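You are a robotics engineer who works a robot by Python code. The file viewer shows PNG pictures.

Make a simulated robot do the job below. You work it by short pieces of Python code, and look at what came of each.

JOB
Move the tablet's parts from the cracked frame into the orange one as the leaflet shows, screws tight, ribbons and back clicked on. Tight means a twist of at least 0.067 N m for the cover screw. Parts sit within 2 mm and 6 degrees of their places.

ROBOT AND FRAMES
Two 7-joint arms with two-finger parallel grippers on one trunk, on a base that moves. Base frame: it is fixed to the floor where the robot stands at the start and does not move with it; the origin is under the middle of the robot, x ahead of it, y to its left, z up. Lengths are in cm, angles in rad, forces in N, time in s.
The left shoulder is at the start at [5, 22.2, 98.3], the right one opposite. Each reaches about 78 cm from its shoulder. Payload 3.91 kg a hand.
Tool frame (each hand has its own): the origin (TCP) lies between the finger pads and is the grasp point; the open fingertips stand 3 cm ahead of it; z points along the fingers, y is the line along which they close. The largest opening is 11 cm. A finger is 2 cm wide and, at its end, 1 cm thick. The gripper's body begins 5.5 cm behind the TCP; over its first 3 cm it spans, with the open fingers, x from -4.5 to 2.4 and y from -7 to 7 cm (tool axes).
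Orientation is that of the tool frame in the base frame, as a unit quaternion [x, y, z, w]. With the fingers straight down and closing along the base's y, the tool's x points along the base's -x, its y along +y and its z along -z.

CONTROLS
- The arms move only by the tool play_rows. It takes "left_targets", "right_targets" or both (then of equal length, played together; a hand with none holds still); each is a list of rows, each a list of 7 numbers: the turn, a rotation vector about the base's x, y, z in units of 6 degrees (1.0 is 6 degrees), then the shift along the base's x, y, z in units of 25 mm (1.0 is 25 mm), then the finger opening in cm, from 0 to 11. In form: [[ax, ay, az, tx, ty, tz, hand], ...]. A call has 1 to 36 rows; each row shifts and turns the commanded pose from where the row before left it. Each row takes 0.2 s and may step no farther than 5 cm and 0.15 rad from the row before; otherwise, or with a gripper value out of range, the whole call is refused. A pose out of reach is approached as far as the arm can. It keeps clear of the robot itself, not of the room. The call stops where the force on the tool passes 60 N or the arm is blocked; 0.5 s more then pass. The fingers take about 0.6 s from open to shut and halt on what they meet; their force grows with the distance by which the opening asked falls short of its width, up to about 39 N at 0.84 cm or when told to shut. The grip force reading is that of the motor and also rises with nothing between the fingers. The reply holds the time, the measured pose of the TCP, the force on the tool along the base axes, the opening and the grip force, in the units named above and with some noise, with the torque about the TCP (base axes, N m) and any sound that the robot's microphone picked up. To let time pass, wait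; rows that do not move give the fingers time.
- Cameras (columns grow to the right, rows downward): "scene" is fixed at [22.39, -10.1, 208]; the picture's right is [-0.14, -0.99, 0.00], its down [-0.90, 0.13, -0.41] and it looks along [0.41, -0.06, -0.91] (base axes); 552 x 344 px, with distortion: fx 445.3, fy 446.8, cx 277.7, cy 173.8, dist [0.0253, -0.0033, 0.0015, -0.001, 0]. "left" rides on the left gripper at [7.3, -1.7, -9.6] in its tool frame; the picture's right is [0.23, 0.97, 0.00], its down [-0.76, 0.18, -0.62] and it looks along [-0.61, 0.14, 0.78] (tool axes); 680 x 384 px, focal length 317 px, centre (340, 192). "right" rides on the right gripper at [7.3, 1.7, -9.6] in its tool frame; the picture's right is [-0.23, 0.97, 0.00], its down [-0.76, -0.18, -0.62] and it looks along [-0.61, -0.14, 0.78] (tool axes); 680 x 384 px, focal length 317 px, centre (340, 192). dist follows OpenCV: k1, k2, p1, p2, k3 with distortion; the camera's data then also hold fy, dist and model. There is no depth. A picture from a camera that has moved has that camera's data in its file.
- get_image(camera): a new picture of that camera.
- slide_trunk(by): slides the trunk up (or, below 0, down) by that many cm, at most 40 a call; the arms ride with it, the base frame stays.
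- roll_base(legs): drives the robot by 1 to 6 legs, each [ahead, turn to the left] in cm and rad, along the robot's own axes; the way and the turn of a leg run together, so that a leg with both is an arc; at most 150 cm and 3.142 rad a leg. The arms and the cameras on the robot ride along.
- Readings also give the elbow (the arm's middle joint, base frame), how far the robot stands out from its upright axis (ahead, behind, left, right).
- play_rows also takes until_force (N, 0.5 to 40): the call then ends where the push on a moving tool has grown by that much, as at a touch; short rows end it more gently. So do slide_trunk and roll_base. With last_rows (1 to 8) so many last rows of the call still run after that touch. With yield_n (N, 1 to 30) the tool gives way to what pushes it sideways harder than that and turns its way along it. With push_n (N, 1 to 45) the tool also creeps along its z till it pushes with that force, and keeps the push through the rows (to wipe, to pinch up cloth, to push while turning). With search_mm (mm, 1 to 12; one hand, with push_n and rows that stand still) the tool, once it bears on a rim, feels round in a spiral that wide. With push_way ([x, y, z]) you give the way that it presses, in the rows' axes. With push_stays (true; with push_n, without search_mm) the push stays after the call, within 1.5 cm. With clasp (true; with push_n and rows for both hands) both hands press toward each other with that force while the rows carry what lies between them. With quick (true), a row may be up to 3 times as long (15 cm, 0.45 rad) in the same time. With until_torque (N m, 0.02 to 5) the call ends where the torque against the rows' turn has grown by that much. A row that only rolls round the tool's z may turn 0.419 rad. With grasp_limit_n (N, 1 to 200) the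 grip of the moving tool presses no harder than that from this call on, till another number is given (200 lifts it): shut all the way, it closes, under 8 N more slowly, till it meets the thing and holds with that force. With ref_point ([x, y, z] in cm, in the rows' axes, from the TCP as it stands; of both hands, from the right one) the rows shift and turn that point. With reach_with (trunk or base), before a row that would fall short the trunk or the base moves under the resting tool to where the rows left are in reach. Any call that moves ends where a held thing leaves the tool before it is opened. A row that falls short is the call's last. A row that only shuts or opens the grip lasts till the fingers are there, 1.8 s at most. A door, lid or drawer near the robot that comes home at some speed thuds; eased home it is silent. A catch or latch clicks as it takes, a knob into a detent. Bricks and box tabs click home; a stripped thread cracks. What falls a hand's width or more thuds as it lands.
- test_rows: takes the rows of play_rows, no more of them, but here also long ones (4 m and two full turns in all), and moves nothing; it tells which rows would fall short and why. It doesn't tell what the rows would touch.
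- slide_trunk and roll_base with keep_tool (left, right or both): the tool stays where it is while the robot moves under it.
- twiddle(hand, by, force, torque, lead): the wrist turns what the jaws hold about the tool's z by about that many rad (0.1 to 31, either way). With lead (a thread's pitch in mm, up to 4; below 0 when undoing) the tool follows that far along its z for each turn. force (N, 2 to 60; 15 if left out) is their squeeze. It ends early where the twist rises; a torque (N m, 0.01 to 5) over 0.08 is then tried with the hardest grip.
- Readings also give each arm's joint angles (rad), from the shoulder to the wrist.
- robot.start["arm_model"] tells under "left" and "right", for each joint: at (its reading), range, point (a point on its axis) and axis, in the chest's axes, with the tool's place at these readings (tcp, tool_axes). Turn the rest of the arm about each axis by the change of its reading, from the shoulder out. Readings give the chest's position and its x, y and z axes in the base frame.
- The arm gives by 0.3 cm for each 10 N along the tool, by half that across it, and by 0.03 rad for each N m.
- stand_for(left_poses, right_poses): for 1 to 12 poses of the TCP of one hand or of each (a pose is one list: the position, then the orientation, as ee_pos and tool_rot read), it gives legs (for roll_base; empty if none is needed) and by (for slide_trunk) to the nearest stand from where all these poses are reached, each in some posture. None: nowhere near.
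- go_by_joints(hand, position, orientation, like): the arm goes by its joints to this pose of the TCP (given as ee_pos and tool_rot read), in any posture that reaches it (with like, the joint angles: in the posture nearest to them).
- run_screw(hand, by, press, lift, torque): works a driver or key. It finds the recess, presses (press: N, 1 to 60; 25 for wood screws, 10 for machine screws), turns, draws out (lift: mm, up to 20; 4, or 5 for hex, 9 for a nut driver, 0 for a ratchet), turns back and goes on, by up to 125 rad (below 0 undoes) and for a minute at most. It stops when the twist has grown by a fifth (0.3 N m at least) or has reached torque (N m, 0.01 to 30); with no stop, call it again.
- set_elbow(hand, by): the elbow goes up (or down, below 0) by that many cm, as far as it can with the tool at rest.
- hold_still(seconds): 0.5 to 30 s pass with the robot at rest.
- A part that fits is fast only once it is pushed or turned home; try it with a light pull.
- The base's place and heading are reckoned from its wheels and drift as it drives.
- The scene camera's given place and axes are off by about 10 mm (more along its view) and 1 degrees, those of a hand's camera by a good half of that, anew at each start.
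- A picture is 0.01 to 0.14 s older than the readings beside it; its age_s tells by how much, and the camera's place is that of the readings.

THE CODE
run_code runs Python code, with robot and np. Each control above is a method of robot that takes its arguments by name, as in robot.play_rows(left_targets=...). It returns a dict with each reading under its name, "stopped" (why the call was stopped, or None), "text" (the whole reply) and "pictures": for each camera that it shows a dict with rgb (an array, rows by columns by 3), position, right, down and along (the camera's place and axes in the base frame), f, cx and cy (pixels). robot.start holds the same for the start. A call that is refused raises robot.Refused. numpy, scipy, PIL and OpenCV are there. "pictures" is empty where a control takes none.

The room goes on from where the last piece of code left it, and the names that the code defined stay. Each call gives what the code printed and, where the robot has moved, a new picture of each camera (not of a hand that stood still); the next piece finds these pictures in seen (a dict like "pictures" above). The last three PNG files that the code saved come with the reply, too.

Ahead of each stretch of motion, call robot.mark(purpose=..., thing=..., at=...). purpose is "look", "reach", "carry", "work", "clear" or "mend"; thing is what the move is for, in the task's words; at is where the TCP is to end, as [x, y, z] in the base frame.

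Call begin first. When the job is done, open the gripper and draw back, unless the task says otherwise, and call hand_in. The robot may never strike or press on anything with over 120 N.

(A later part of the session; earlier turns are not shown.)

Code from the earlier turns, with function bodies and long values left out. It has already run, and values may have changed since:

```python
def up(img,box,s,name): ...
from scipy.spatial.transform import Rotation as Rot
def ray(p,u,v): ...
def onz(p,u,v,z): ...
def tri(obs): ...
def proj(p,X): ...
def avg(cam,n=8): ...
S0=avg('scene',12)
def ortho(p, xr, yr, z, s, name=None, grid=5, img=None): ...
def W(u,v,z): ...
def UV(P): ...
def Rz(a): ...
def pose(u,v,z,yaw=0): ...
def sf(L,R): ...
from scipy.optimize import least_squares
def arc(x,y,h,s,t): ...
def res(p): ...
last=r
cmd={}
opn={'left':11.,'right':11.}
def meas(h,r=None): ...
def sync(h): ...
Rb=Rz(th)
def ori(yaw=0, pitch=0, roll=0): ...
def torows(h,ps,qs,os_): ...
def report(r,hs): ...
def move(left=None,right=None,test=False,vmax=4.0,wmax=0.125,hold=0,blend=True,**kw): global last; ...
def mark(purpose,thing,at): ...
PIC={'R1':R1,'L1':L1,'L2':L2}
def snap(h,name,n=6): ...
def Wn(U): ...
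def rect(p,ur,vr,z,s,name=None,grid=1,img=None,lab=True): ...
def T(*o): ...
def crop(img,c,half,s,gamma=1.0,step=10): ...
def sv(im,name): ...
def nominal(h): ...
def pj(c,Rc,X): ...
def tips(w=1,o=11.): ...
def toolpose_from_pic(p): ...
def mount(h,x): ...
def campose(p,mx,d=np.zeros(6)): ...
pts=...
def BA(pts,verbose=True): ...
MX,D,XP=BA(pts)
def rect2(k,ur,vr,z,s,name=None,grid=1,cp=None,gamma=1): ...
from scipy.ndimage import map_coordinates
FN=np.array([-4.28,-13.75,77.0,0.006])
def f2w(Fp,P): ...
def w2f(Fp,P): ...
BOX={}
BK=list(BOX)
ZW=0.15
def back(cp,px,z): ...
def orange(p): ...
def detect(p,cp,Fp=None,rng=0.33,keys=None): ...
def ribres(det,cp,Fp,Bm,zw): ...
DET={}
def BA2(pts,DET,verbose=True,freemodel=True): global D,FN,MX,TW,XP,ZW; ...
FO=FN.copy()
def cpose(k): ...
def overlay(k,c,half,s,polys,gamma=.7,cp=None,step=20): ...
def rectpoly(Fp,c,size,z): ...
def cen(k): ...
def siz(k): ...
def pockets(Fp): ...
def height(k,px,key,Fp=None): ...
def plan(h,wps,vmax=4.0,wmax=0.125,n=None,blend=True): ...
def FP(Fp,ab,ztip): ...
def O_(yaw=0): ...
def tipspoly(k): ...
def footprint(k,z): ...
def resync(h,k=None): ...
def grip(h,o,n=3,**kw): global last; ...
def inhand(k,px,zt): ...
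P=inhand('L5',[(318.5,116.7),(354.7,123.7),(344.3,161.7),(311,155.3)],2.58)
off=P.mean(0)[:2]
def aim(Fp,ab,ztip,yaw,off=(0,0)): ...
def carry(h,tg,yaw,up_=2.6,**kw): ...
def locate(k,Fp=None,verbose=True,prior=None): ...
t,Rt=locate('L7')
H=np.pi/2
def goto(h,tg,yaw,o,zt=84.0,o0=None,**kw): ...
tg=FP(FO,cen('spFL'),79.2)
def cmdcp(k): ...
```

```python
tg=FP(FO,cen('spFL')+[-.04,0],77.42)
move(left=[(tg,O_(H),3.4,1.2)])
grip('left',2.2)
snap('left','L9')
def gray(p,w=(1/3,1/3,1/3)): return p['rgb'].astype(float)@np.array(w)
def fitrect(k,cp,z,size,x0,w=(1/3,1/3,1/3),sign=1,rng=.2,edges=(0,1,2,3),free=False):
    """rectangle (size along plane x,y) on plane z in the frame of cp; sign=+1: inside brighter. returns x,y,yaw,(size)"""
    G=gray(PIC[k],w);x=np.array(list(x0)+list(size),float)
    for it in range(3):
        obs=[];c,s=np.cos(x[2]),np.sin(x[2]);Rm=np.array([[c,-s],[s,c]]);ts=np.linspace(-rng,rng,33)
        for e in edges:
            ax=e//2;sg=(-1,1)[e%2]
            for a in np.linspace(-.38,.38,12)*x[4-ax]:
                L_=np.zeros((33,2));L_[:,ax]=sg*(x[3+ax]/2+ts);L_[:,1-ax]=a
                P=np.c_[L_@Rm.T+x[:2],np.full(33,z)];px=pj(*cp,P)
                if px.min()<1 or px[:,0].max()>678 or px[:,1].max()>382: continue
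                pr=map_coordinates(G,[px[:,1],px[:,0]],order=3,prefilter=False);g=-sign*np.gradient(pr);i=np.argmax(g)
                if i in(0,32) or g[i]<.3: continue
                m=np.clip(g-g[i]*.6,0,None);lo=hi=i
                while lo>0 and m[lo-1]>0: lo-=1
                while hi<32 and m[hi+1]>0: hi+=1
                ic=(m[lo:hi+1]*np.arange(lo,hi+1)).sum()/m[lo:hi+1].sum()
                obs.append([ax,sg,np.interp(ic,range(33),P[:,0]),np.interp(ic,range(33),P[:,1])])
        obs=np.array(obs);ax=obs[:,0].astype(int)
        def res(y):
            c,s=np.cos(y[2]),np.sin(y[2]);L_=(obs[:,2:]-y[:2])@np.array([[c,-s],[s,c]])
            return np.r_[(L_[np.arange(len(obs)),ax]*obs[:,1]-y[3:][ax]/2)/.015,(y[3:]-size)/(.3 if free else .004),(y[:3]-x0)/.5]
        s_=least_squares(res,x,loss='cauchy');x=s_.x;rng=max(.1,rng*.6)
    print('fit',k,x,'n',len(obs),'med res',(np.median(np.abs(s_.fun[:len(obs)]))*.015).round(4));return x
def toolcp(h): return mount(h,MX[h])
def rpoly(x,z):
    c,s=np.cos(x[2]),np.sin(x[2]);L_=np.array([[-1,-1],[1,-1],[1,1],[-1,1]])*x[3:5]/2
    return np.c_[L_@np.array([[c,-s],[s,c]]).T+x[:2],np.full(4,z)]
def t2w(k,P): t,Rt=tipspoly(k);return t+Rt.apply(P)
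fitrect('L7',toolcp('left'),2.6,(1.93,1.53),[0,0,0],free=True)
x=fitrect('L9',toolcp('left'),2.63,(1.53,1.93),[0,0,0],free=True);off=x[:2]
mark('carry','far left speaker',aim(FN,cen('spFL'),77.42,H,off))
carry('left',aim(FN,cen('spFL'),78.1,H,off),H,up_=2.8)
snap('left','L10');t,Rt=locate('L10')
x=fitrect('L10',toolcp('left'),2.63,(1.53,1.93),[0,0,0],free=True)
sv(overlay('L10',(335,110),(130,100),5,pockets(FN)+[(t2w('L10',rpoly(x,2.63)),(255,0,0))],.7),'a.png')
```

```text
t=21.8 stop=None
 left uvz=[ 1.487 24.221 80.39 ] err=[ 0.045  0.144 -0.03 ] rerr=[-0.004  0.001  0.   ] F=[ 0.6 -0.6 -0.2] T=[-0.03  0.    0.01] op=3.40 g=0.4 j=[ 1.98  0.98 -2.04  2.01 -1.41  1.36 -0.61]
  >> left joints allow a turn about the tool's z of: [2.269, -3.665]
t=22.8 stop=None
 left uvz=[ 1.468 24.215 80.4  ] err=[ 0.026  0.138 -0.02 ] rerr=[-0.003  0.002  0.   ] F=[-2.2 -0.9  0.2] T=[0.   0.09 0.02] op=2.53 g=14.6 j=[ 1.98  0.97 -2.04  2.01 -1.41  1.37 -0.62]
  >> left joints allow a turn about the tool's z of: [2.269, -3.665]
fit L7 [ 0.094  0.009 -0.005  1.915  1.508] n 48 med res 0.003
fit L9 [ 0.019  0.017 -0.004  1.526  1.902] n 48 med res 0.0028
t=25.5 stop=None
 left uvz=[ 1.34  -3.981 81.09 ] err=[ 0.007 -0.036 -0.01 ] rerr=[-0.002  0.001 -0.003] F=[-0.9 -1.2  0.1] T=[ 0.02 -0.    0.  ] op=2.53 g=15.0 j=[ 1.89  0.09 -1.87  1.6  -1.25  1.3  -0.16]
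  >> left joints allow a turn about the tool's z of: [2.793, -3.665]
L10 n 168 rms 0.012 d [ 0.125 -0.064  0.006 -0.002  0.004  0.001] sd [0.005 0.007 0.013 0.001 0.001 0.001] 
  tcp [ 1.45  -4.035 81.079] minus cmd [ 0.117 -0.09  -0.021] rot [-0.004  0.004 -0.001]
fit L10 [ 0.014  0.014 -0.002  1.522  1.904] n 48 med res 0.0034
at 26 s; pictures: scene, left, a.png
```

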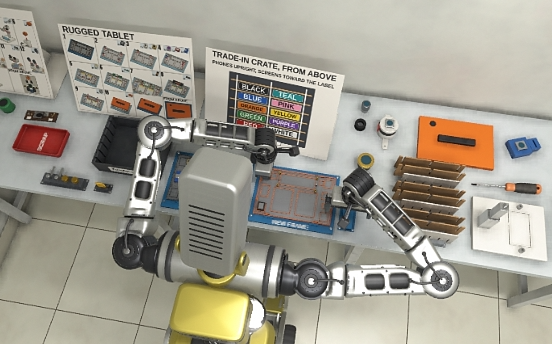

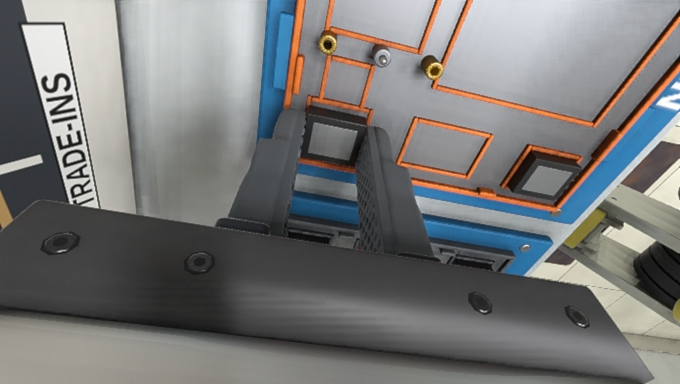

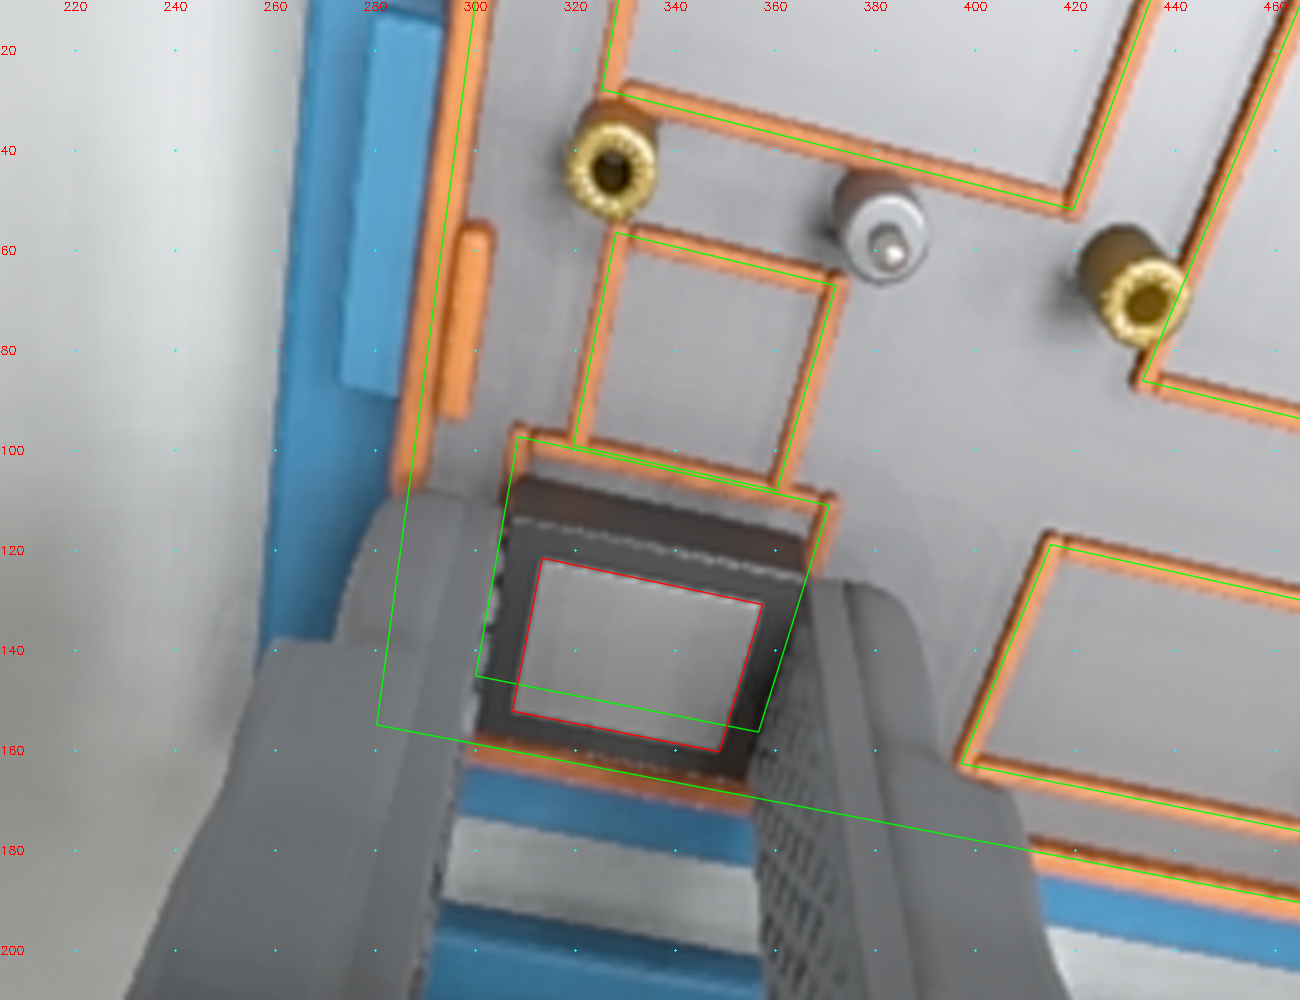

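```python
locate('R4')
def det_all(names): return {k:detect(PIC[k],cpose(k)) for k in names}
ZW=0.15;BOX['wall']=np.array([-7.87,7.87,-11.87,11.87])
pts['bLF']=[('R1',489.0,75.0),('R3',465.6,188.7),('L10',327.5,44.5)]
pts['gold']=pts['gold']+[('L8',346.5,80.3)]
use=['R1','R3','L1','L3','R4','L6','L10']
BA2(pts,det_all(use),verbose=False);BA2(pts,det_all(use))
FO[:]=FN;FO[:2]=f2w(FN,[0,28.0,0])[0,:2]
print(w2f(FO,[XP['gold'],XP['white'],XP['purple']]))
t,Rt=locate('L10')
x=fitrect('L10',toolcp('left'),2.63,(1.53,1.93),[0,0,0],free=True)
```

```text
R4 n 270 rms 0.0122 d [-0.04  -0.025 -0.034  0.001 -0.002 -0.001] sd [0.01  0.008 0.017 0.001 0.001 0.   ] 
  tcp [ -9.865 -30.003  87.024] minus cmd [ 0.135 -0.003  0.024] rot [ 0.002 -0.002 -0.   ]
cost 150.13280149005996 1592
{'left': array([-0.518,  0.499,  0.1  ,  0.002,  0.005, -0.001]), 'right': array([-0.167,  0.061,  0.106, -0.006, -0.004,  0.008])} 0.9522531754616967 
FN [-4.284, -13.7164, 77.0045, -0.0054] -0.01655704635130589
sd [0.014 0.012 0.013 0.001 0.001 0.001 0.015 0.016 0.014 0.001 0.001 0.001] [0.028 0.027 0.036 0.001 0.005]
L1 [-0.059 -0.02   0.017 -0.     0.001 -0.001] 0.013
L10 [ 0.07  -0.049  0.011 -0.     0.    -0.001] 0.007
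L3 [ 0.033 -0.047 -0.016  0.001  0.002  0.001] 0.016
L6 [-0.028  0.109  0.012  0.    -0.     0.001] 0.008
L8 [-0.009 -0.019 -0.005 -0.     0.    -0.   ] 
R1 [ 0.08  -0.038  0.036 -0.001 -0.001  0.001] 0.008
R3 [-0.045  0.094 -0.019 -0.    -0.001  0.   ] 0.007
R4 [-0.02  -0.008 -0.01   0.001 -0.    -0.   ] 0.008
{'bRN': array([ -2.084, -19.715,  77.808]), 'bRF': array([  2.245, -19.751,  77.846]), 'bLF': array([ 2.329, -7.732, 77.851]), 'fs': array([  4.225, -26.211,  76.617]), 'fs2': array([ 4.589, 26.671, 76.467]), 'gold': array([ 1.368, 21.851, 77.927]), 'white': array([ 1.344,  6.652, 77.816]), 'purple': array([-6.191,  4.591, 77.716]), 'fs3': array([ 4.35 , -1.398, 76.601]), 'fs4': array([ 4.377,  1.833, 76.576])}
spFL c [5.496 9.8  ] size [2.874 2.482]
spFR c [ 5.498 -9.805] size [2.878 2.485]
spNR c [-5.501 -9.796] size [2.88  2.483]
spNL c [-5.494  9.801] size [2.882 2.481]
gold c [5.494 7.597] size [1.871 1.873]
white c [ 5.513 -7.615] size [1.526 1.504]
red c [ 1.299 -9.704] size [2.279 2.689]
purple c [-2.003 -9.695] size [1.68  1.678]
blue c [0.008 9.695] size [3.872 2.477]
batL c [-2.294  3.803] size [8.075 6.083]
batR c [-2.298 -3.797] size [8.075 6.078]
board c [ 4.8   -0.003] size [ 3.872 11.295]
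wall c [-0.013  0.001] size [15.687 23.69 ]
[[ 5.459  7.597  0.922]
 [ 5.517 -7.601  0.812]
 [-2.006 -9.704  0.711]]
L10 n 167 rms 0.007 d [ 0.071 -0.049  0.012 -0.     0.    -0.001] sd [0.004 0.007 0.012 0.001 0.001 0.001] 
  tcp [ 1.395 -4.02  81.085] minus cmd [ 0.062 -0.075 -0.015] rot [-0.002  0.001 -0.002]
fit L10 [ 0.016  0.016 -0.002  1.521  1.904] n 48 med res 0.0034
at 26 s; pictures: none, as the robot has not moved
```

```python
def setdown(h,k,ab,ztip,yaw,off,Fp=None,name=None,hold=2,dyaw=0):
    resync(h,k);Fp=FN if Fp is None else Fp
    tg=aim(Fp,ab,ztip,yaw+dyaw,off);dz=cmd[h][0][2]-tg[2]
    move(**{h:[(tg+[0,0,dz*.55],O_(yaw+dyaw),None,.5),(tg,None,None,.35)]},hold=hold)
    snap(h,name);t,Rt=locate(name)
    print('held point minus place',w2f(Fp,t+Rt.apply([*off,3]))[0][:2]-ab,'tip z',(t+Rt.apply([0,0,3]))[2].round(3))
off=x[:2]
setdown('left','L10',cen('spFL'),77.36,H,off,name='L11')
sv(overlay('L11',(335,130),(90,70),7,pockets(FN),.7),'a.png')
# cover: bar and holes
for k,px in [('L8',[(329.3,35.8),(381,48.6),(430,61.2)])]:
    for z in(77.9,78.0,78.1): print(z,w2f(FO,back(cpose(k),px,z))[:,:2].ravel())
sv(np.vstack([rect2('L3',(-2,3),(9,20),78.45,110,gamma=.6),rect2('L1',(-2,3),(9,20),78.45,110,gamma=.6)]),'b.png')
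```

```text
t=26.6 stop=None
 left uvz=[ 1.206 -3.856 80.47 ] err=[-0.075  0.074  0.11 ] rerr=[-0.004 -0.002 -0.003] F=[ 0.3 -0.1  1.2] T=[ 0.01 -0.03  0.  ] op=2.53 g=15.1 j=[ 1.88  0.09 -1.88  1.61 -1.26  1.29 -0.15]
  >> left joints allow a turn about the tool's z of: [2.793, -3.665]
L11 n 160 rms 0.0086 d [ 0.069 -0.05  -0.034  0.001 -0.     0.   ] sd [0.004 0.006 0.011 0.001 0.001 0.001] 
  tcp [ 1.308 -3.922 80.404] minus cmd [0.028 0.008 0.044] rot [-0.003 -0.002 -0.003]
held point minus place [ 0.034 -0.   ] tip z 77.404
77.9 [6.56  6.032 4.384 6.022 2.218 6.031]
78.0 [6.562 6.011 4.402 6.001 2.251 6.01 ]
78.1 [6.564 5.989 4.419 5.98  2.284 5.988]
at 27 s; pictures: scene, left, a.png, b.png
```

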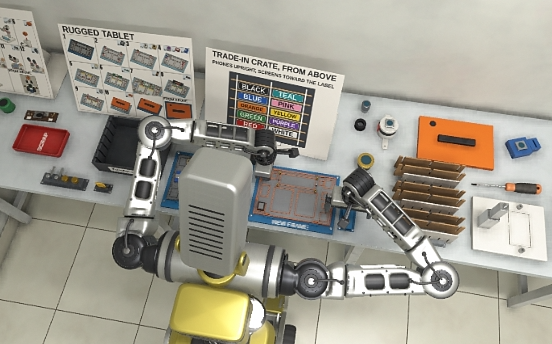

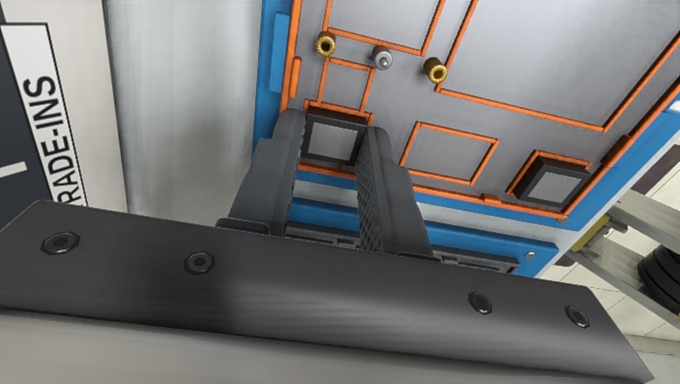

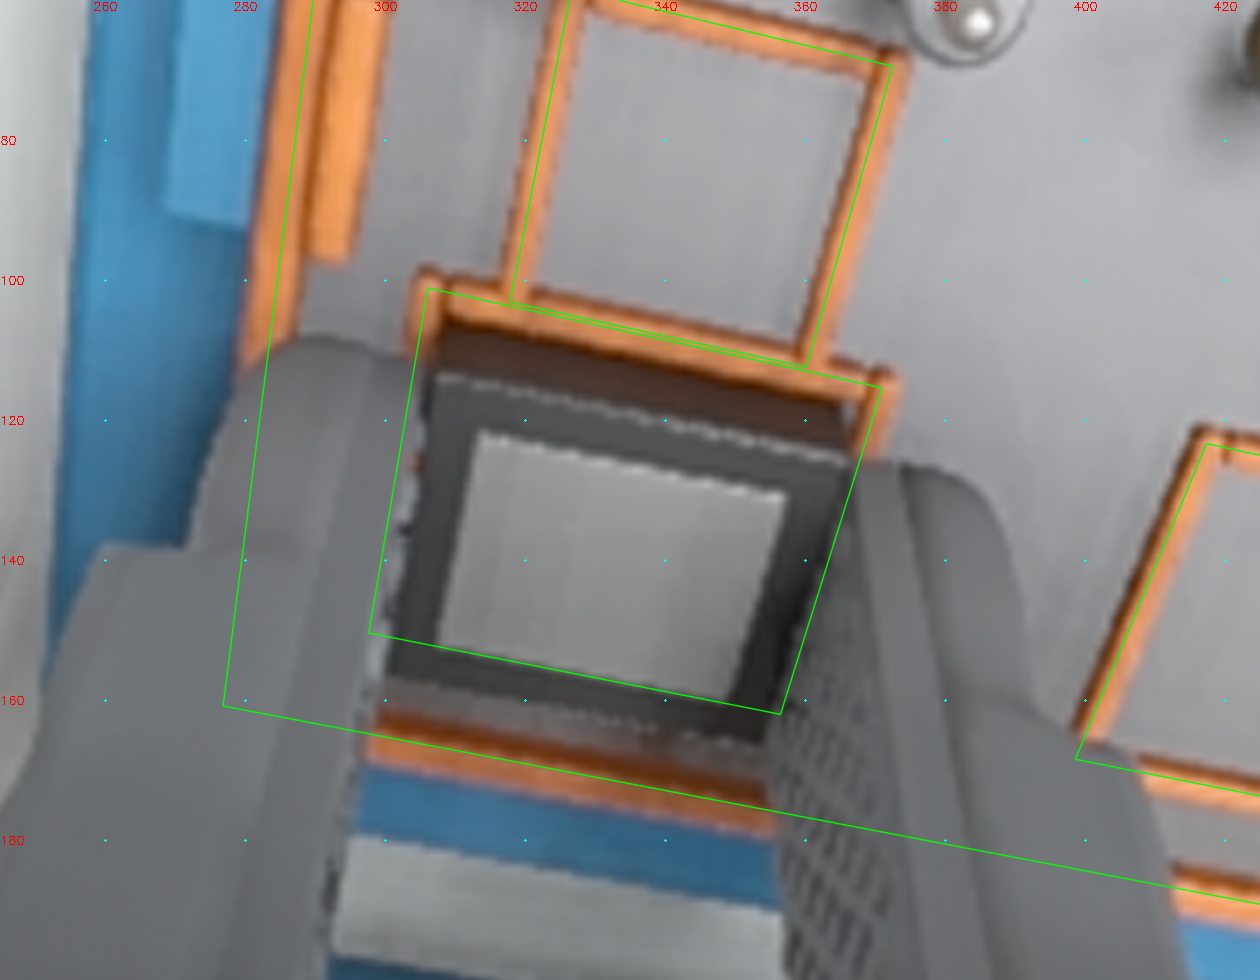

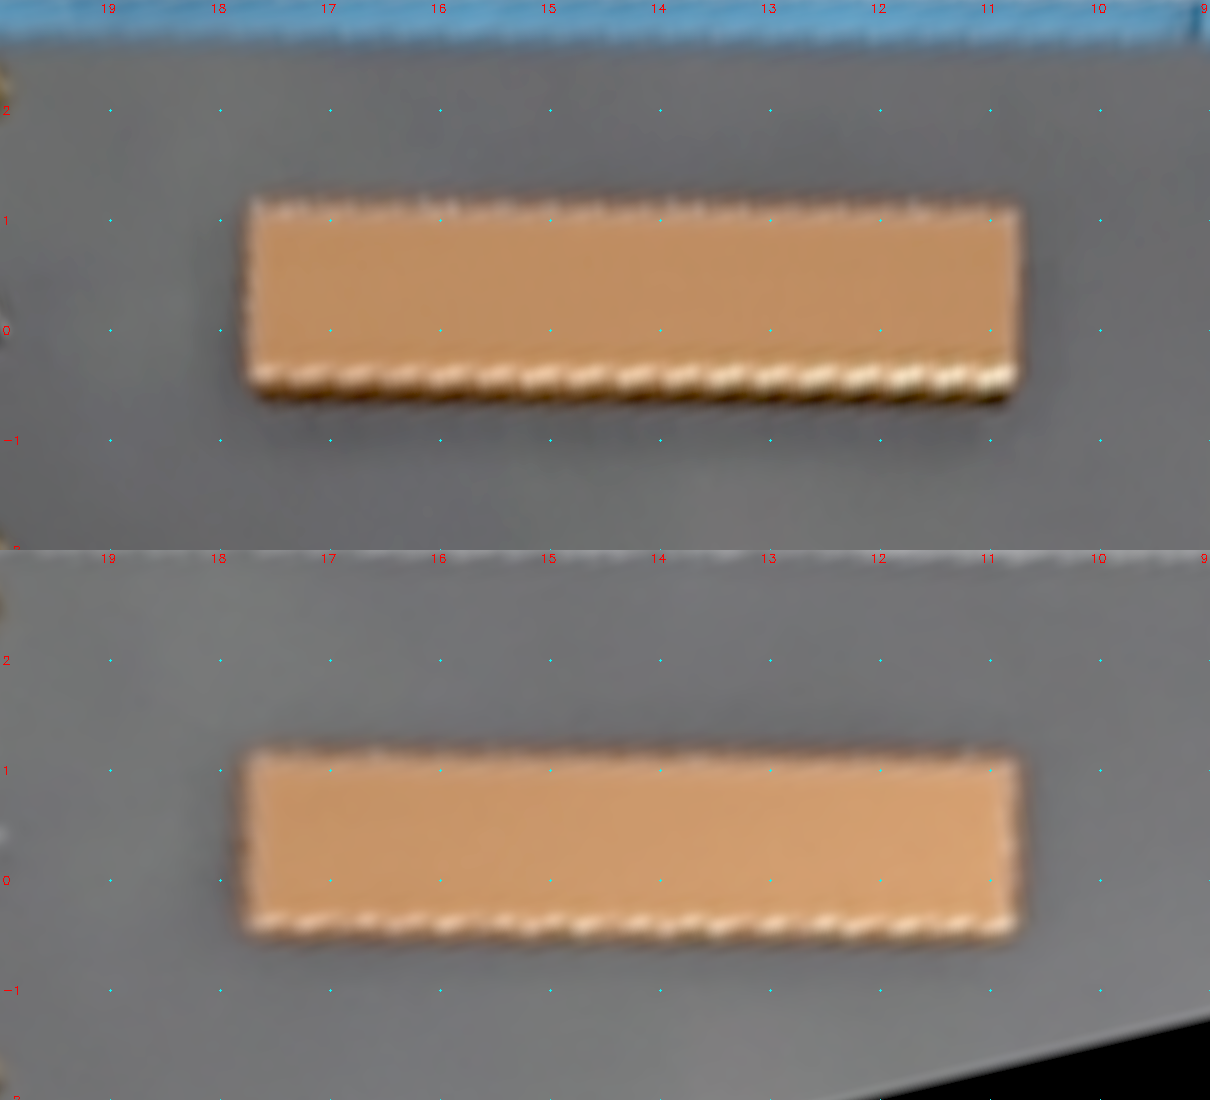

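```python
mark('clear','far left speaker',cmd['left'][0]+[0,0,1.3])
grip('left',3.2,2)
tg=FP(FO,(4.45,0),78.14)
mark('reach','cover',tg)
goto('left',tg,H,2.6,zt=83.5,hold=2)
snap('left','L12')
sv(overlay('L12',(335,110),(130,100),5,[(rectpoly(FO,(4.45,0),(1.6,7),78.45),(0,255,0))],.7),'a.png')
```

```text
t=27.4 stop=None
 left uvz=[ 1.187 -3.862 80.47 ] err=[-0.094  0.068  0.11 ] rerr=[0.001 0.002 0.004] F=[-0.1  0.1  2.2] T=[-0.   -0.05  0.01] op=3.24 g=0.1 j=[ 1.88  0.09 -1.88  1.61 -1.26  1.3  -0.15]
  >> left joints allow a turn about the tool's z of: [2.793, -3.665]
t=29.7 stop=None
 left uvz=[ 0.27  14.326 81.35 ] err=[-0.048  0.067  0.21 ] rerr=[-0.001 -0.002  0.002] F=[-0.2 -0.5  3.4] T=[-0.01  0.08 -0.02] op=2.61 g=0.0 j=[ 1.98  0.68 -1.98  2.02 -1.34  1.31 -0.34]
  >> left joints allow a turn about the tool's z of: [2.618, -3.491]
at 30 s; pictures: scene, left, a.png
```

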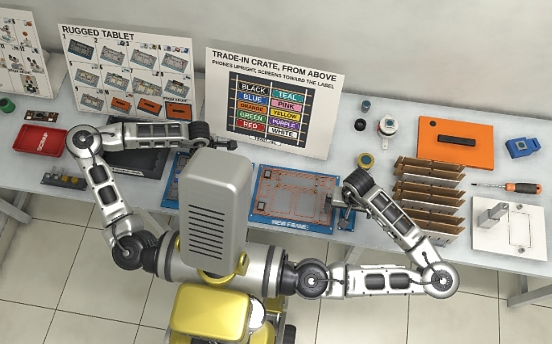

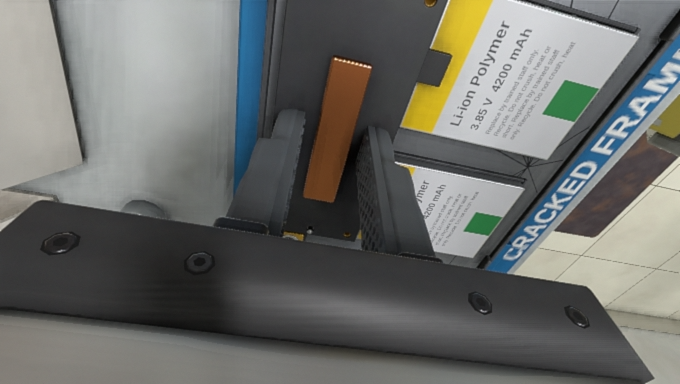

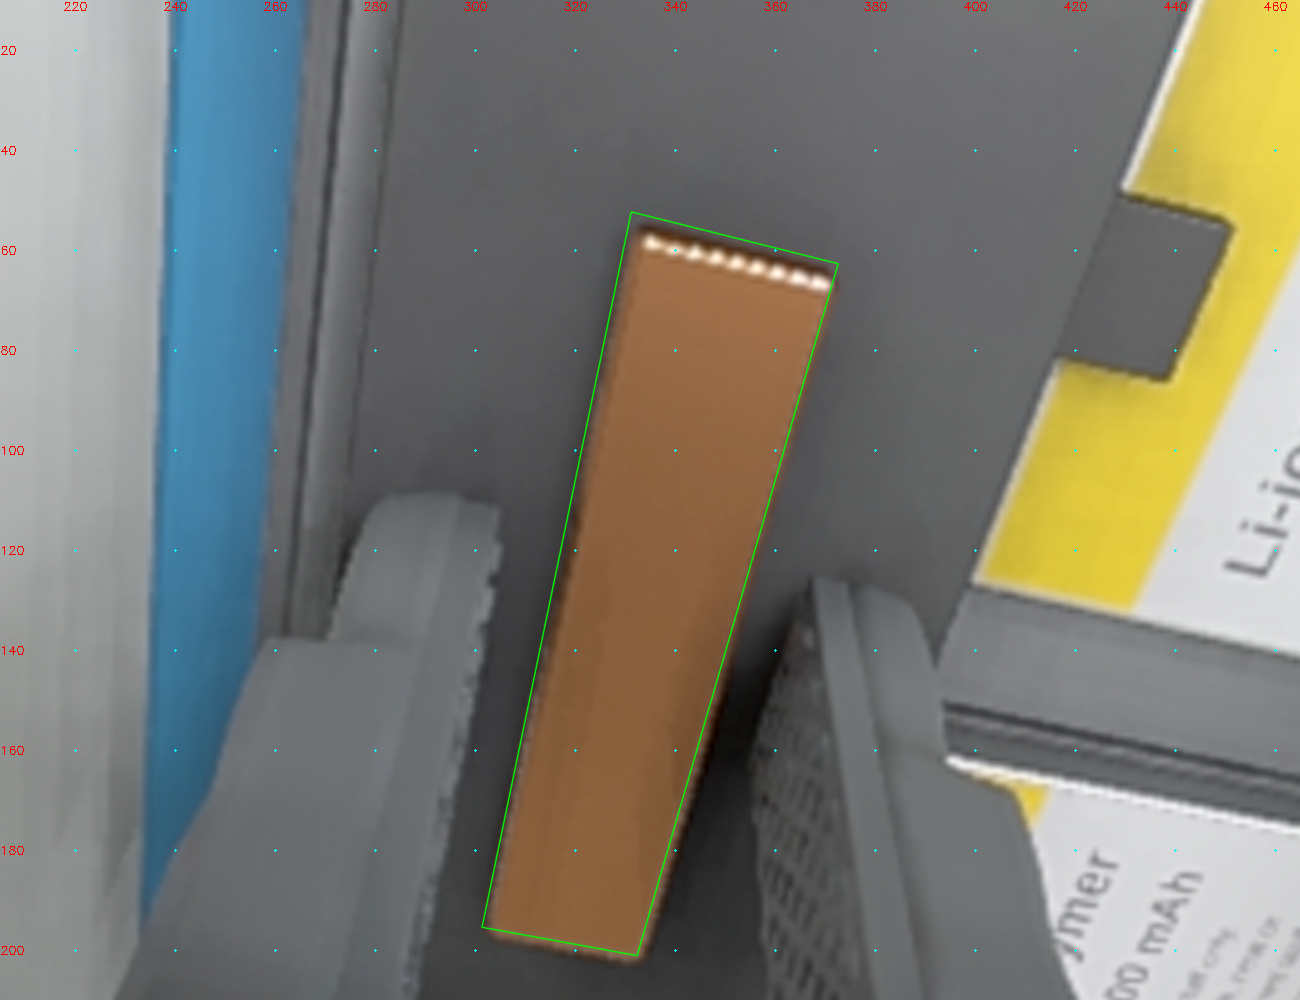

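```python
grip('left',1.1)
snap('left','L13')
x=fitrect('L13',toolcp('left'),2.72,(7,1.6),[0,0,0],w=(1,0,-1),free=True)
sv(overlay('L13',(335,120),(130,120),4,[(t2w('L13',rpoly(x,2.72)),(0,255,0))],.7),'a.png')
```

```text
t=30.7 stop=None
 left uvz=[ 0.261 14.355 81.36 ] err=[-0.057  0.096  0.22 ] rerr=[-0.002 -0.003  0.002] F=[-0.4 -1.   4.7] T=[-0.   -0.05 -0.02] op=1.51 g=18.9 j=[ 1.98  0.69 -1.98  2.02 -1.34  1.31 -0.34]
  >> left joints allow a turn about the tool's z of: [2.618, -3.491]
fit L13 [ 0.032  0.007 -0.006  6.915  1.538] n 41 med res 0.0053
at 31 s; pictures: scene, left, a.png
```

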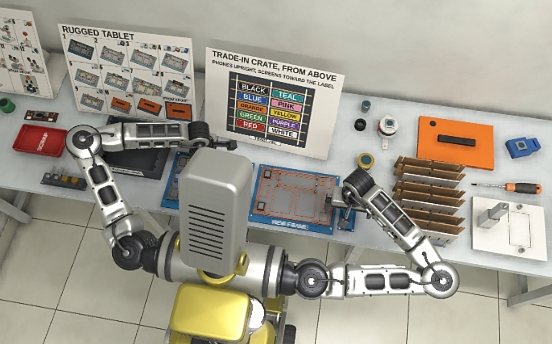

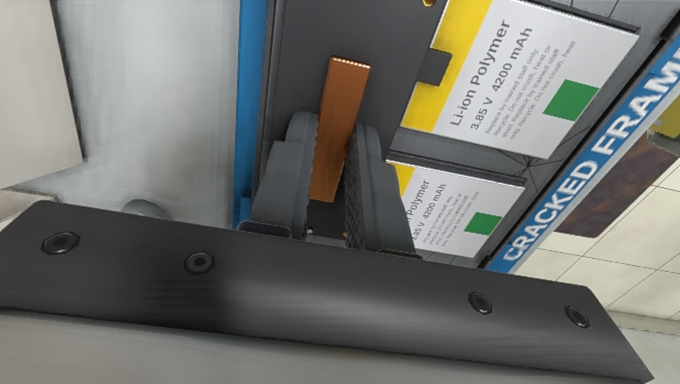

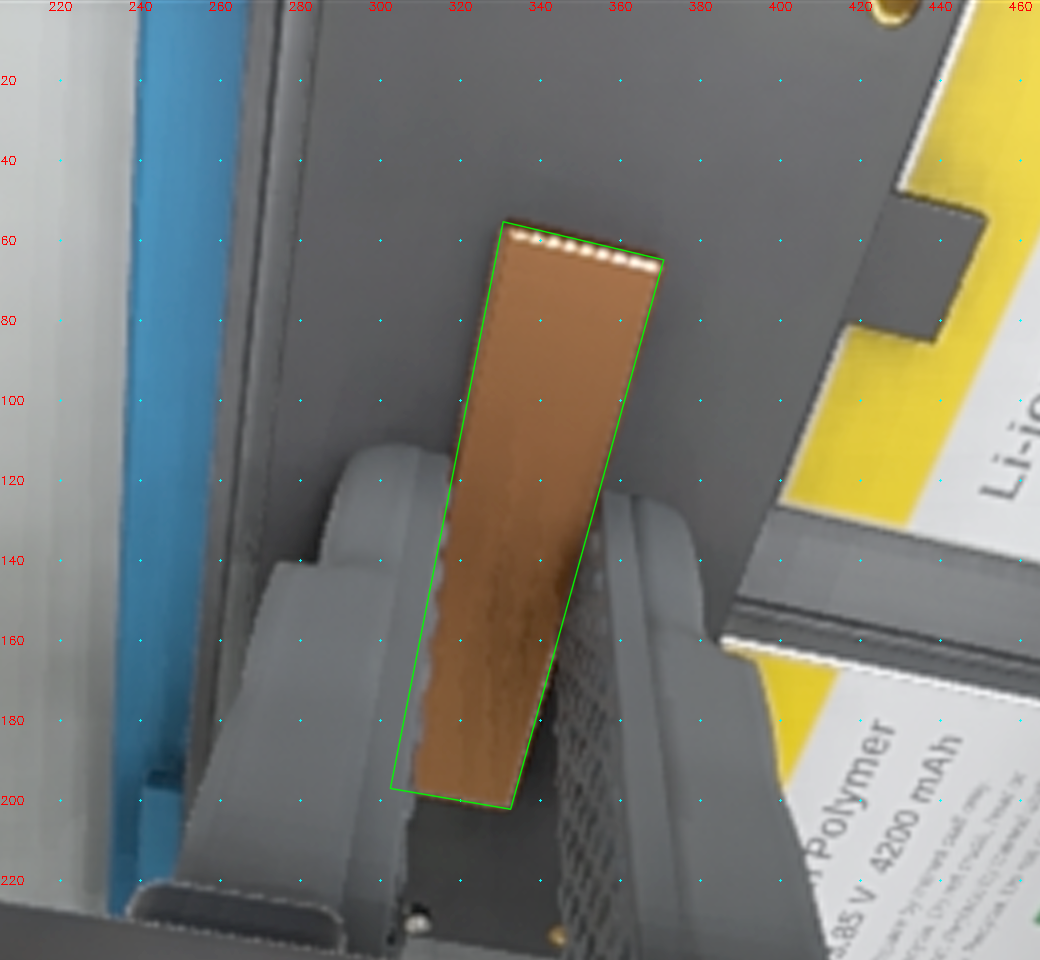

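```python
for z in(96,100,104,108): print(z,UV(onz(S0,205.5,47,z)),UV(onz(S0,344,76,z)))
print(UV(onz(S0,204.5,133,76)),UV(onz(S0,327,160,76)))
p0=cmd['left'][0];u0=UV(p0)
PARK=W(8.4,u0[1],79.2)
mark('carry','cover',PARK)
move(left=[(p0+[0,0,1.1],None,None,.7),(W(2.5,u0[1],83.0),None,None,2),(W(7.4,u0[1],82.6),None,None,3),(W(8.4,u0[1],81.2),None,None,2),(W(8.4,u0[1],80.3),None,None,1)])
snap('left','L14')
x=fitrect('L14',toolcp('left'),2.72,(7,1.6),[0,0,0],w=(1,0,-1),free=True)
```

```text
96 [35.946 20.267 96.   ] [ 32.275 -24.136  96.   ]
100 [ 32.748  18.893 100.   ] [ 29.208 -23.924 100.   ]
104 [ 29.549  17.519 104.   ] [ 26.14  -23.713 104.   ]
108 [ 26.351  16.145 108.   ] [ 23.073 -23.501 108.   ]
[16.205 18.925 76.   ] [ 13.114 -23.31   76.   ]
t=32.6 stop=None
 left uvz=[ 8.539 14.228 80.44 ] err=[ 0.139 -0.031  0.14 ] rerr=[-0.002 -0.003  0.002] F=[ 0.3 -0.5 -0.9] T=[-0.    0.01  0.02] op=1.51 g=19.6 j=[ 1.89  0.56 -1.97  1.66 -1.32  1.32 -0.56]
  >> left joints allow a turn about the tool's z of: [2.443, -3.665]
fit L14 [ 0.03   0.006 -0.006  6.913  1.536] n 41 med res 0.0058
at 33 s; pictures: scene, left
```

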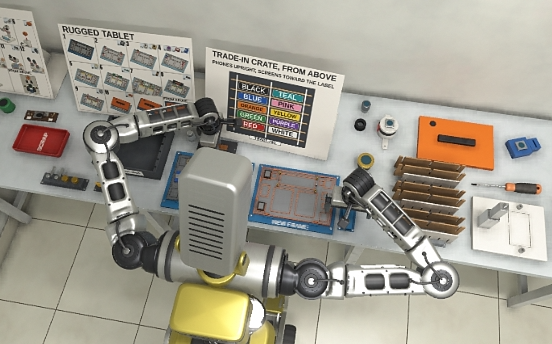

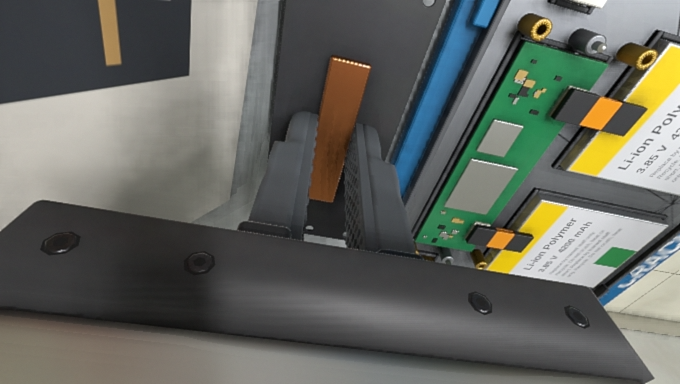

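```python
def touch(h,dz,step=0.12,f=2.0,**kw):
    """sink by up to dz in short rows till the force grows by f"""
    global last
    n_=int(np.ceil(dz/step));r=robot.play_rows(**{h+'_targets':[[0,0,0,0,0,-dz/n_/2.5,opn[h]]]*n_},until_force=f,**kw);last=r
    p,q=cmd[h];cmd[h]=(p-[0,0,dz],q);report(r,[h])
    if r['stopped']: cmd[h]=(np.array([p[0],p[1],meas(h)[0][2]]),q)
    return r
r=touch('left',1.3,.16)
up(PIC['L14']['rgb'],(400,0,680,280),4,'a.png')
```

```text
t=35.1 stop=stopped in row 9 (left hand): the force on the tool changed by as much as was asked; the commanded pose now lies on the row's line, as far along as the tool got
 left uvz=[ 8.283 14.304 79.12 ] err=[-0.117  0.045  0.12 ] rerr=[-0.002 -0.003  0.002] F=[ 0.3 -0.2  0.4] T=[-0.01  0.06  0.01] op=1.51 g=19.5 j=[ 1.87  0.56 -1.98  1.67 -1.34  1.3  -0.55]
  >> left joints allow a turn about the tool's z of: [2.443, -3.665]
  >> stopped in row 9 (left hand): the force on the tool changed by as much as was asked; the commanded pose now lies on the row's line, as far along as the tool got
at 35 s; pictures: scene, left, a.png
```

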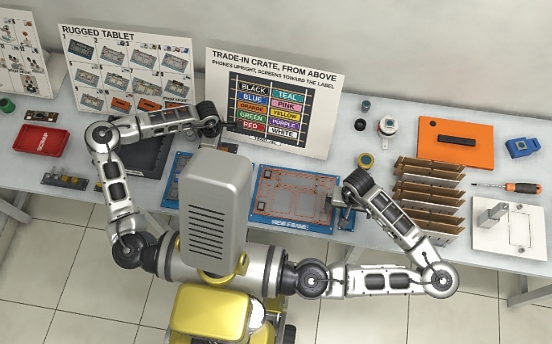

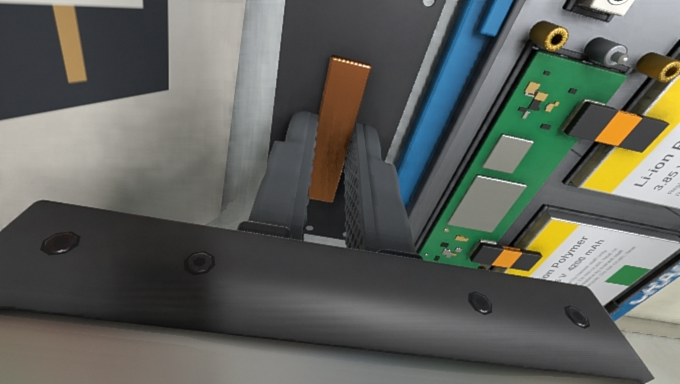

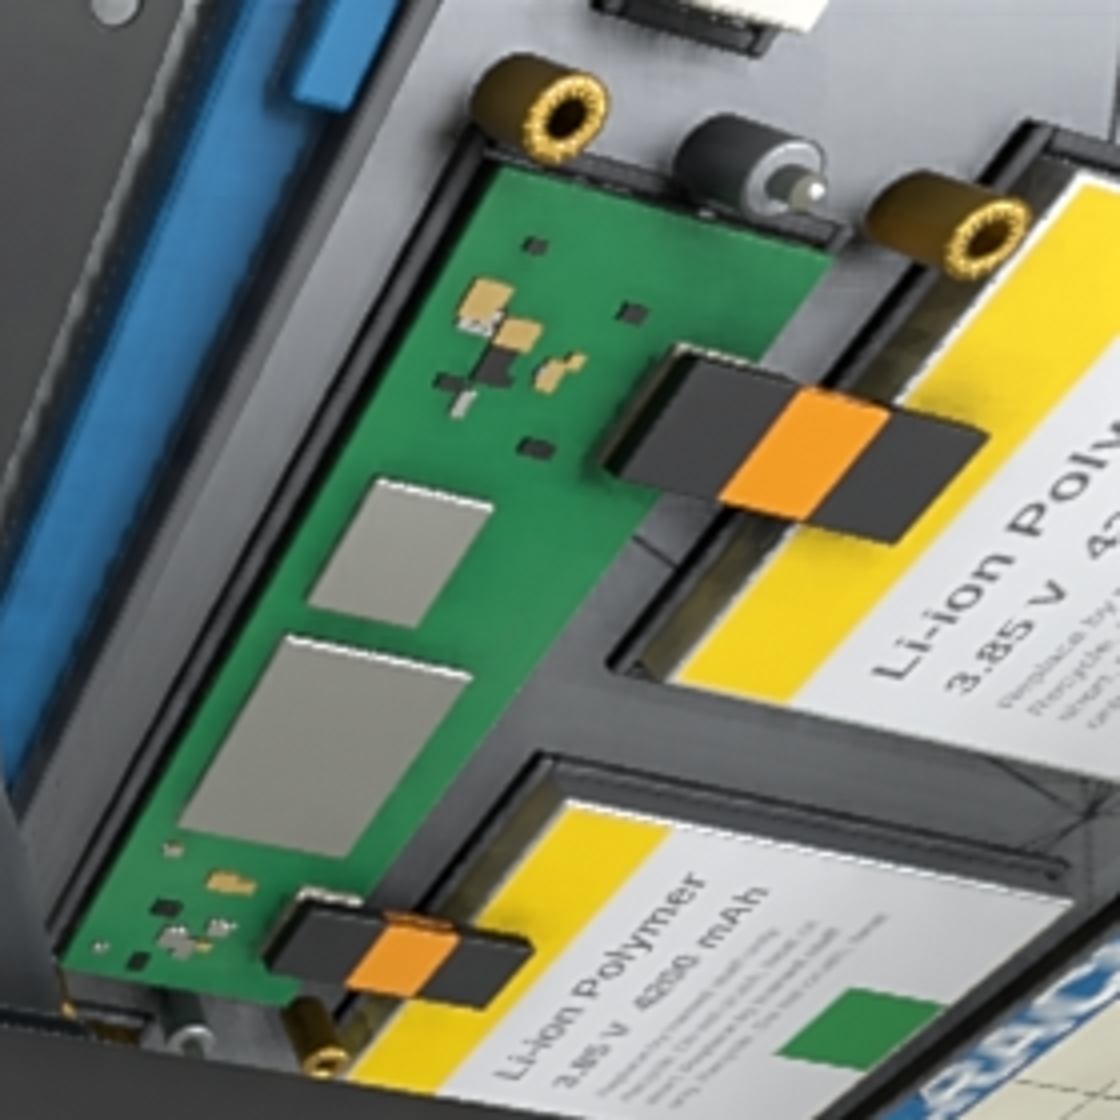

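```python
snap('left','L15')
mark('clear','cover',cmd['left'][0]+[0,0,1.3])
grip('left',2.4,2)
snap('left','L16')
def gowps(h,tg,yaw,o,zt=84.0,o0=None):
    p0=cmd[h][0];d=tg-p0;d[2]=0;L=np.linalg.norm(d);e=d/L;Z=np.array([0,0,1.]);m=min(2.5,L/3)
    w=[]
    if p0[2]<zt-1.5:
        a=p0+Z*1.3;b=p0+e*m;b[2]=max(zt,a[2]);w+=[(a,None,o0,1.4),(b,None,o,2.6)]
    if tg[2]<zt-.5:
        c=tg-e*m;c[2]=zt;w+=[(c,O_(yaw),o,4.2)]
        if tg[2]<zt-2.5: w+=[(tg+Z*1.0,None,o,2.2),(tg,None,o,1.0)]
        else: w+=[(tg,None,o,1.8)]
    else: w+=[(tg,O_(yaw),o,4.2)]
    return w
resync('right','R4')
LWAIT=W(0,33,88.5)
tg=FP(FO,cen('spNR'),77.43)
mark('reach','near right speaker',tg)
move(left=gowps('left',LWAIT,H,2.4,zt=85),right=gowps('right',tg,0,3.0,zt=84),hold=1)
snap('right','R5')
sv(overlay('R5',(335,125),(130,100),5,pockets(FO)+footprint('R5',77.4),.6),'a.png')
```

```text
t=35.9 stop=None
 left uvz=[ 8.283 14.304 79.12 ] err=[-0.117  0.045  0.   ] rerr=[-0.002 -0.003  0.002] F=[ 0.7 -0.1  0.2] T=[-0.04 -0.    0.03] op=2.40 g=0.0 j=[ 1.87  0.56 -1.98  1.67 -1.34  1.3  -0.55]
  >> left joints allow a turn about the tool's z of: [2.443, -3.665]
t=39.1 stop=None
 left uvz=[-0.201 32.992 88.63 ] err=[-0.201 -0.008  0.13 ] rerr=[-0.004 -0.005  0.002] F=[ 0.2  0.2 -0.2] T=[ 0.02 -0.    0.03] op=2.40 g=0.1 j=[ 2.17  1.23 -1.95  1.97 -1.32  1.67 -0.87]
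 right uvz=[-9.52   4.527 80.56 ] err=[0.165 0.01  0.13 ] rerr=[-0.002  0.002  0.   ] F=[-0.2  0.   0.3] T=[ 0.    0.   -0.01] op=3.02 g=0.1 j=[ 1.76  0.12 -1.68  1.99 -1.43  1.42 -1.29]
  >> left joints allow a turn about the tool's z of: [2.094, -3.84]
  >> right joints allow a turn about the tool's z of: [5.061, -1.571]
at 39 s; pictures: scene, right, left, a.png
```

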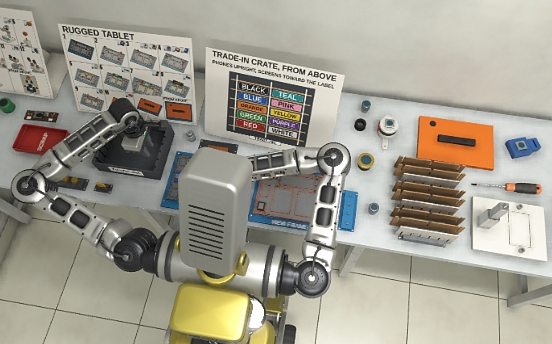

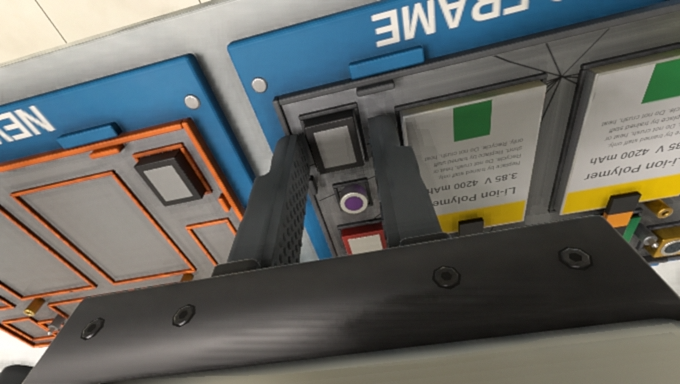

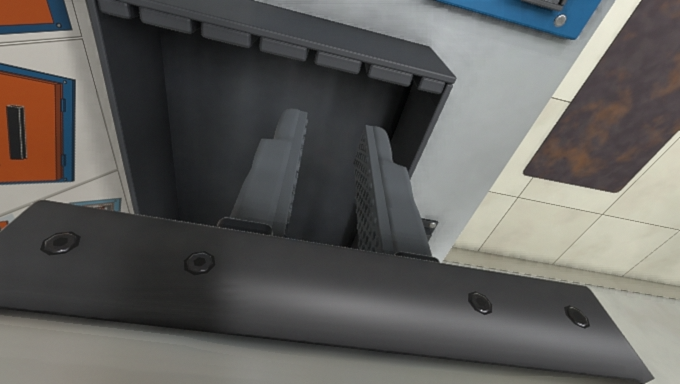

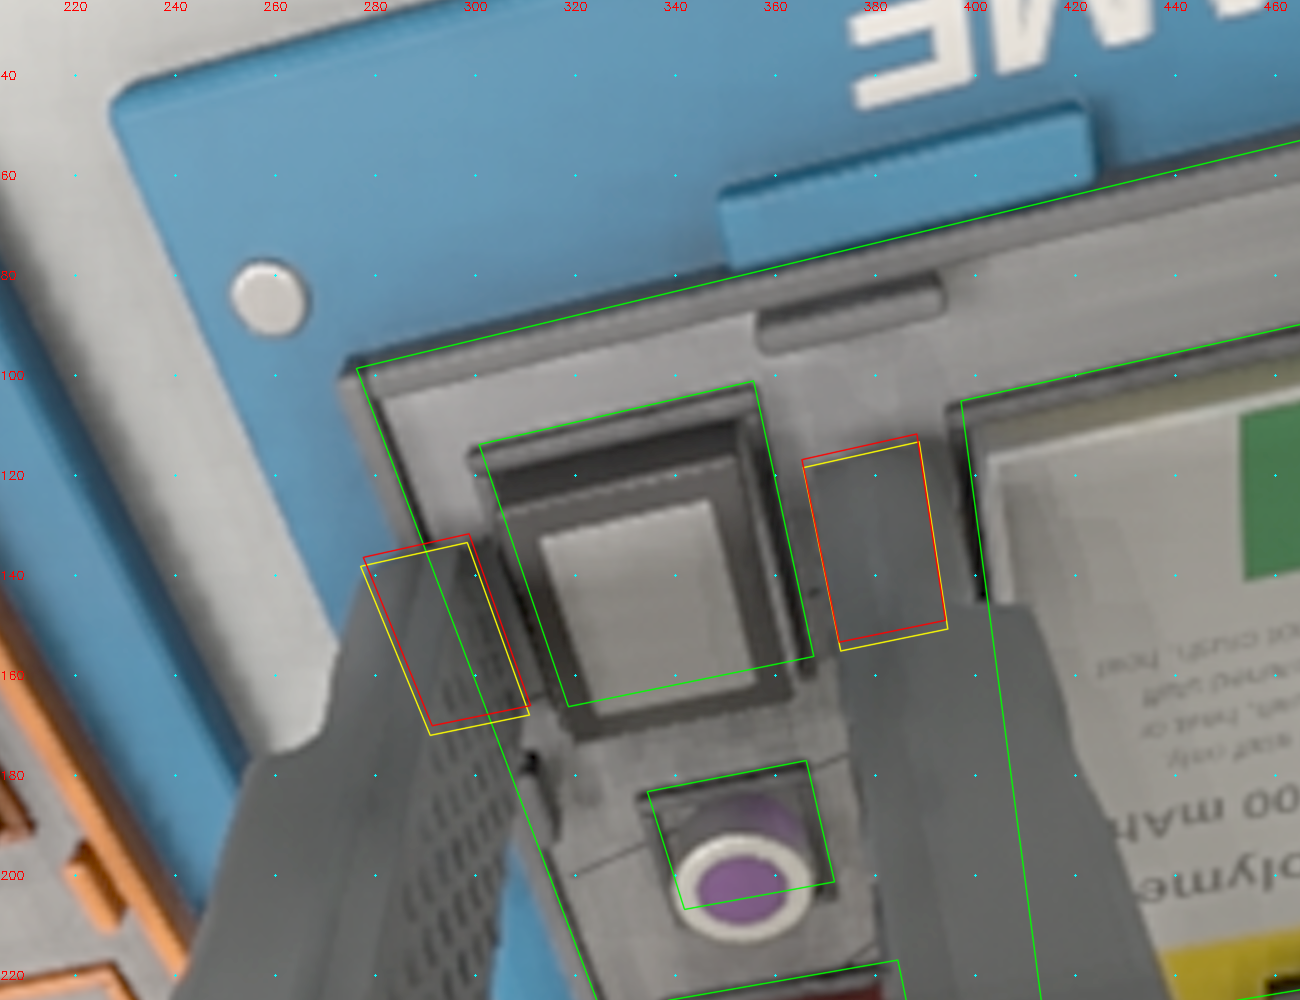

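```python
t,Rt=locate('R5')
grip('right',1.8)
snap('right','R6');t,Rt=locate('R6');ztip=t[2]-3
ZSP=77.79
x=fitrect('R6',toolcp('right'),3-(ZSP-ztip),(1.91,1.52),[0,0,0],free=True);off=x[:2]
print('part in old frame',w2f(FO,t2w('R6',[*off,3-(ZSP-ztip)]))[0][:2]-cen('spNR'))
mark('carry','near right speaker',aim(FN,cen('spNR'),ztip,0,off))
carry('right',aim(FN,cen('spNR'),ztip+.65,0,off),0,up_=2.6)
snap('right','R7');t,Rt=locate('R7')
x=fitrect('R7',toolcp('right'),3-(ZSP-ztip),(1.91,1.52),[0,0,0],free=True);off=x[:2]
sv(overlay('R7',(335,125),(110,85),5,pockets(FN)+[(t2w('R7',rpoly(x,3-(ZSP-ztip))),(255,0,0))],.7),'a.png')
```

```text
R5 n 169 rms 0.0121 d [-0.134  0.069  0.001  0.    -0.     0.   ] sd [0.011 0.011 0.025 0.001 0.001 0.001] 
  tcp [-9.681  4.6   80.56 ] minus cmd [0.005 0.083 0.13 ] rot [-0.002  0.    -0.   ]
t=40.1 stop=None
 right uvz=[-9.514  4.508 80.55 ] err=[ 0.171 -0.009  0.12 ] rerr=[-0.004 -0.001  0.   ] F=[ 0.3 -0.4  0.3] T=[ 0.01 -0.02 -0.01] op=2.14 g=12.0 j=[ 1.76  0.12 -1.68  1.99 -1.43  1.42 -1.29]
  >> right joints allow a turn about the tool's z of: [5.061, -1.571]
R6 n 177 rms 0.0154 d [-0.09   0.082 -0.016  0.001  0.001  0.001] sd [0.011 0.011 0.024 0.001 0.001 0.001] 
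  tcp [-9.63   4.596 80.535] minus cmd [0.056 0.079 0.105] rot [-0.002  0.001  0.   ]
fit R6 [ 0.042 -0.027 -0.003  1.928  1.523] n 48 med res 0.0025
part in old frame [0.012 0.048]
t=42.8 stop=None
 right uvz=[ -9.872 -23.593  81.39 ] err=[-0.076 -0.138  0.205] rerr=[-0.004 -0.001  0.   ] F=[ 0.3 -0.4  0.1] T=[ 0.02 -0.   -0.01] op=2.14 g=12.0 j=[ 1.79  1.26 -1.72  2.46 -1.48  1.57 -1.94]
  >> right joints allow a turn about the tool's z of: [4.887, -1.047]
R7 n 246 rms 0.008 d [0.034 0.075 0.015 0.    0.    0.   ] sd [0.005 0.006 0.009 0.001 0.001 0.   ] 
  tcp [ -9.843 -23.509  81.373] minus cmd [-0.047 -0.053  0.187] rot [-0.002  0.     0.   ]
fit R7 [ 0.034 -0.026 -0.001  1.932  1.525] n 48 med res 0.0031
at 43 s; pictures: scene, right, a.png
```

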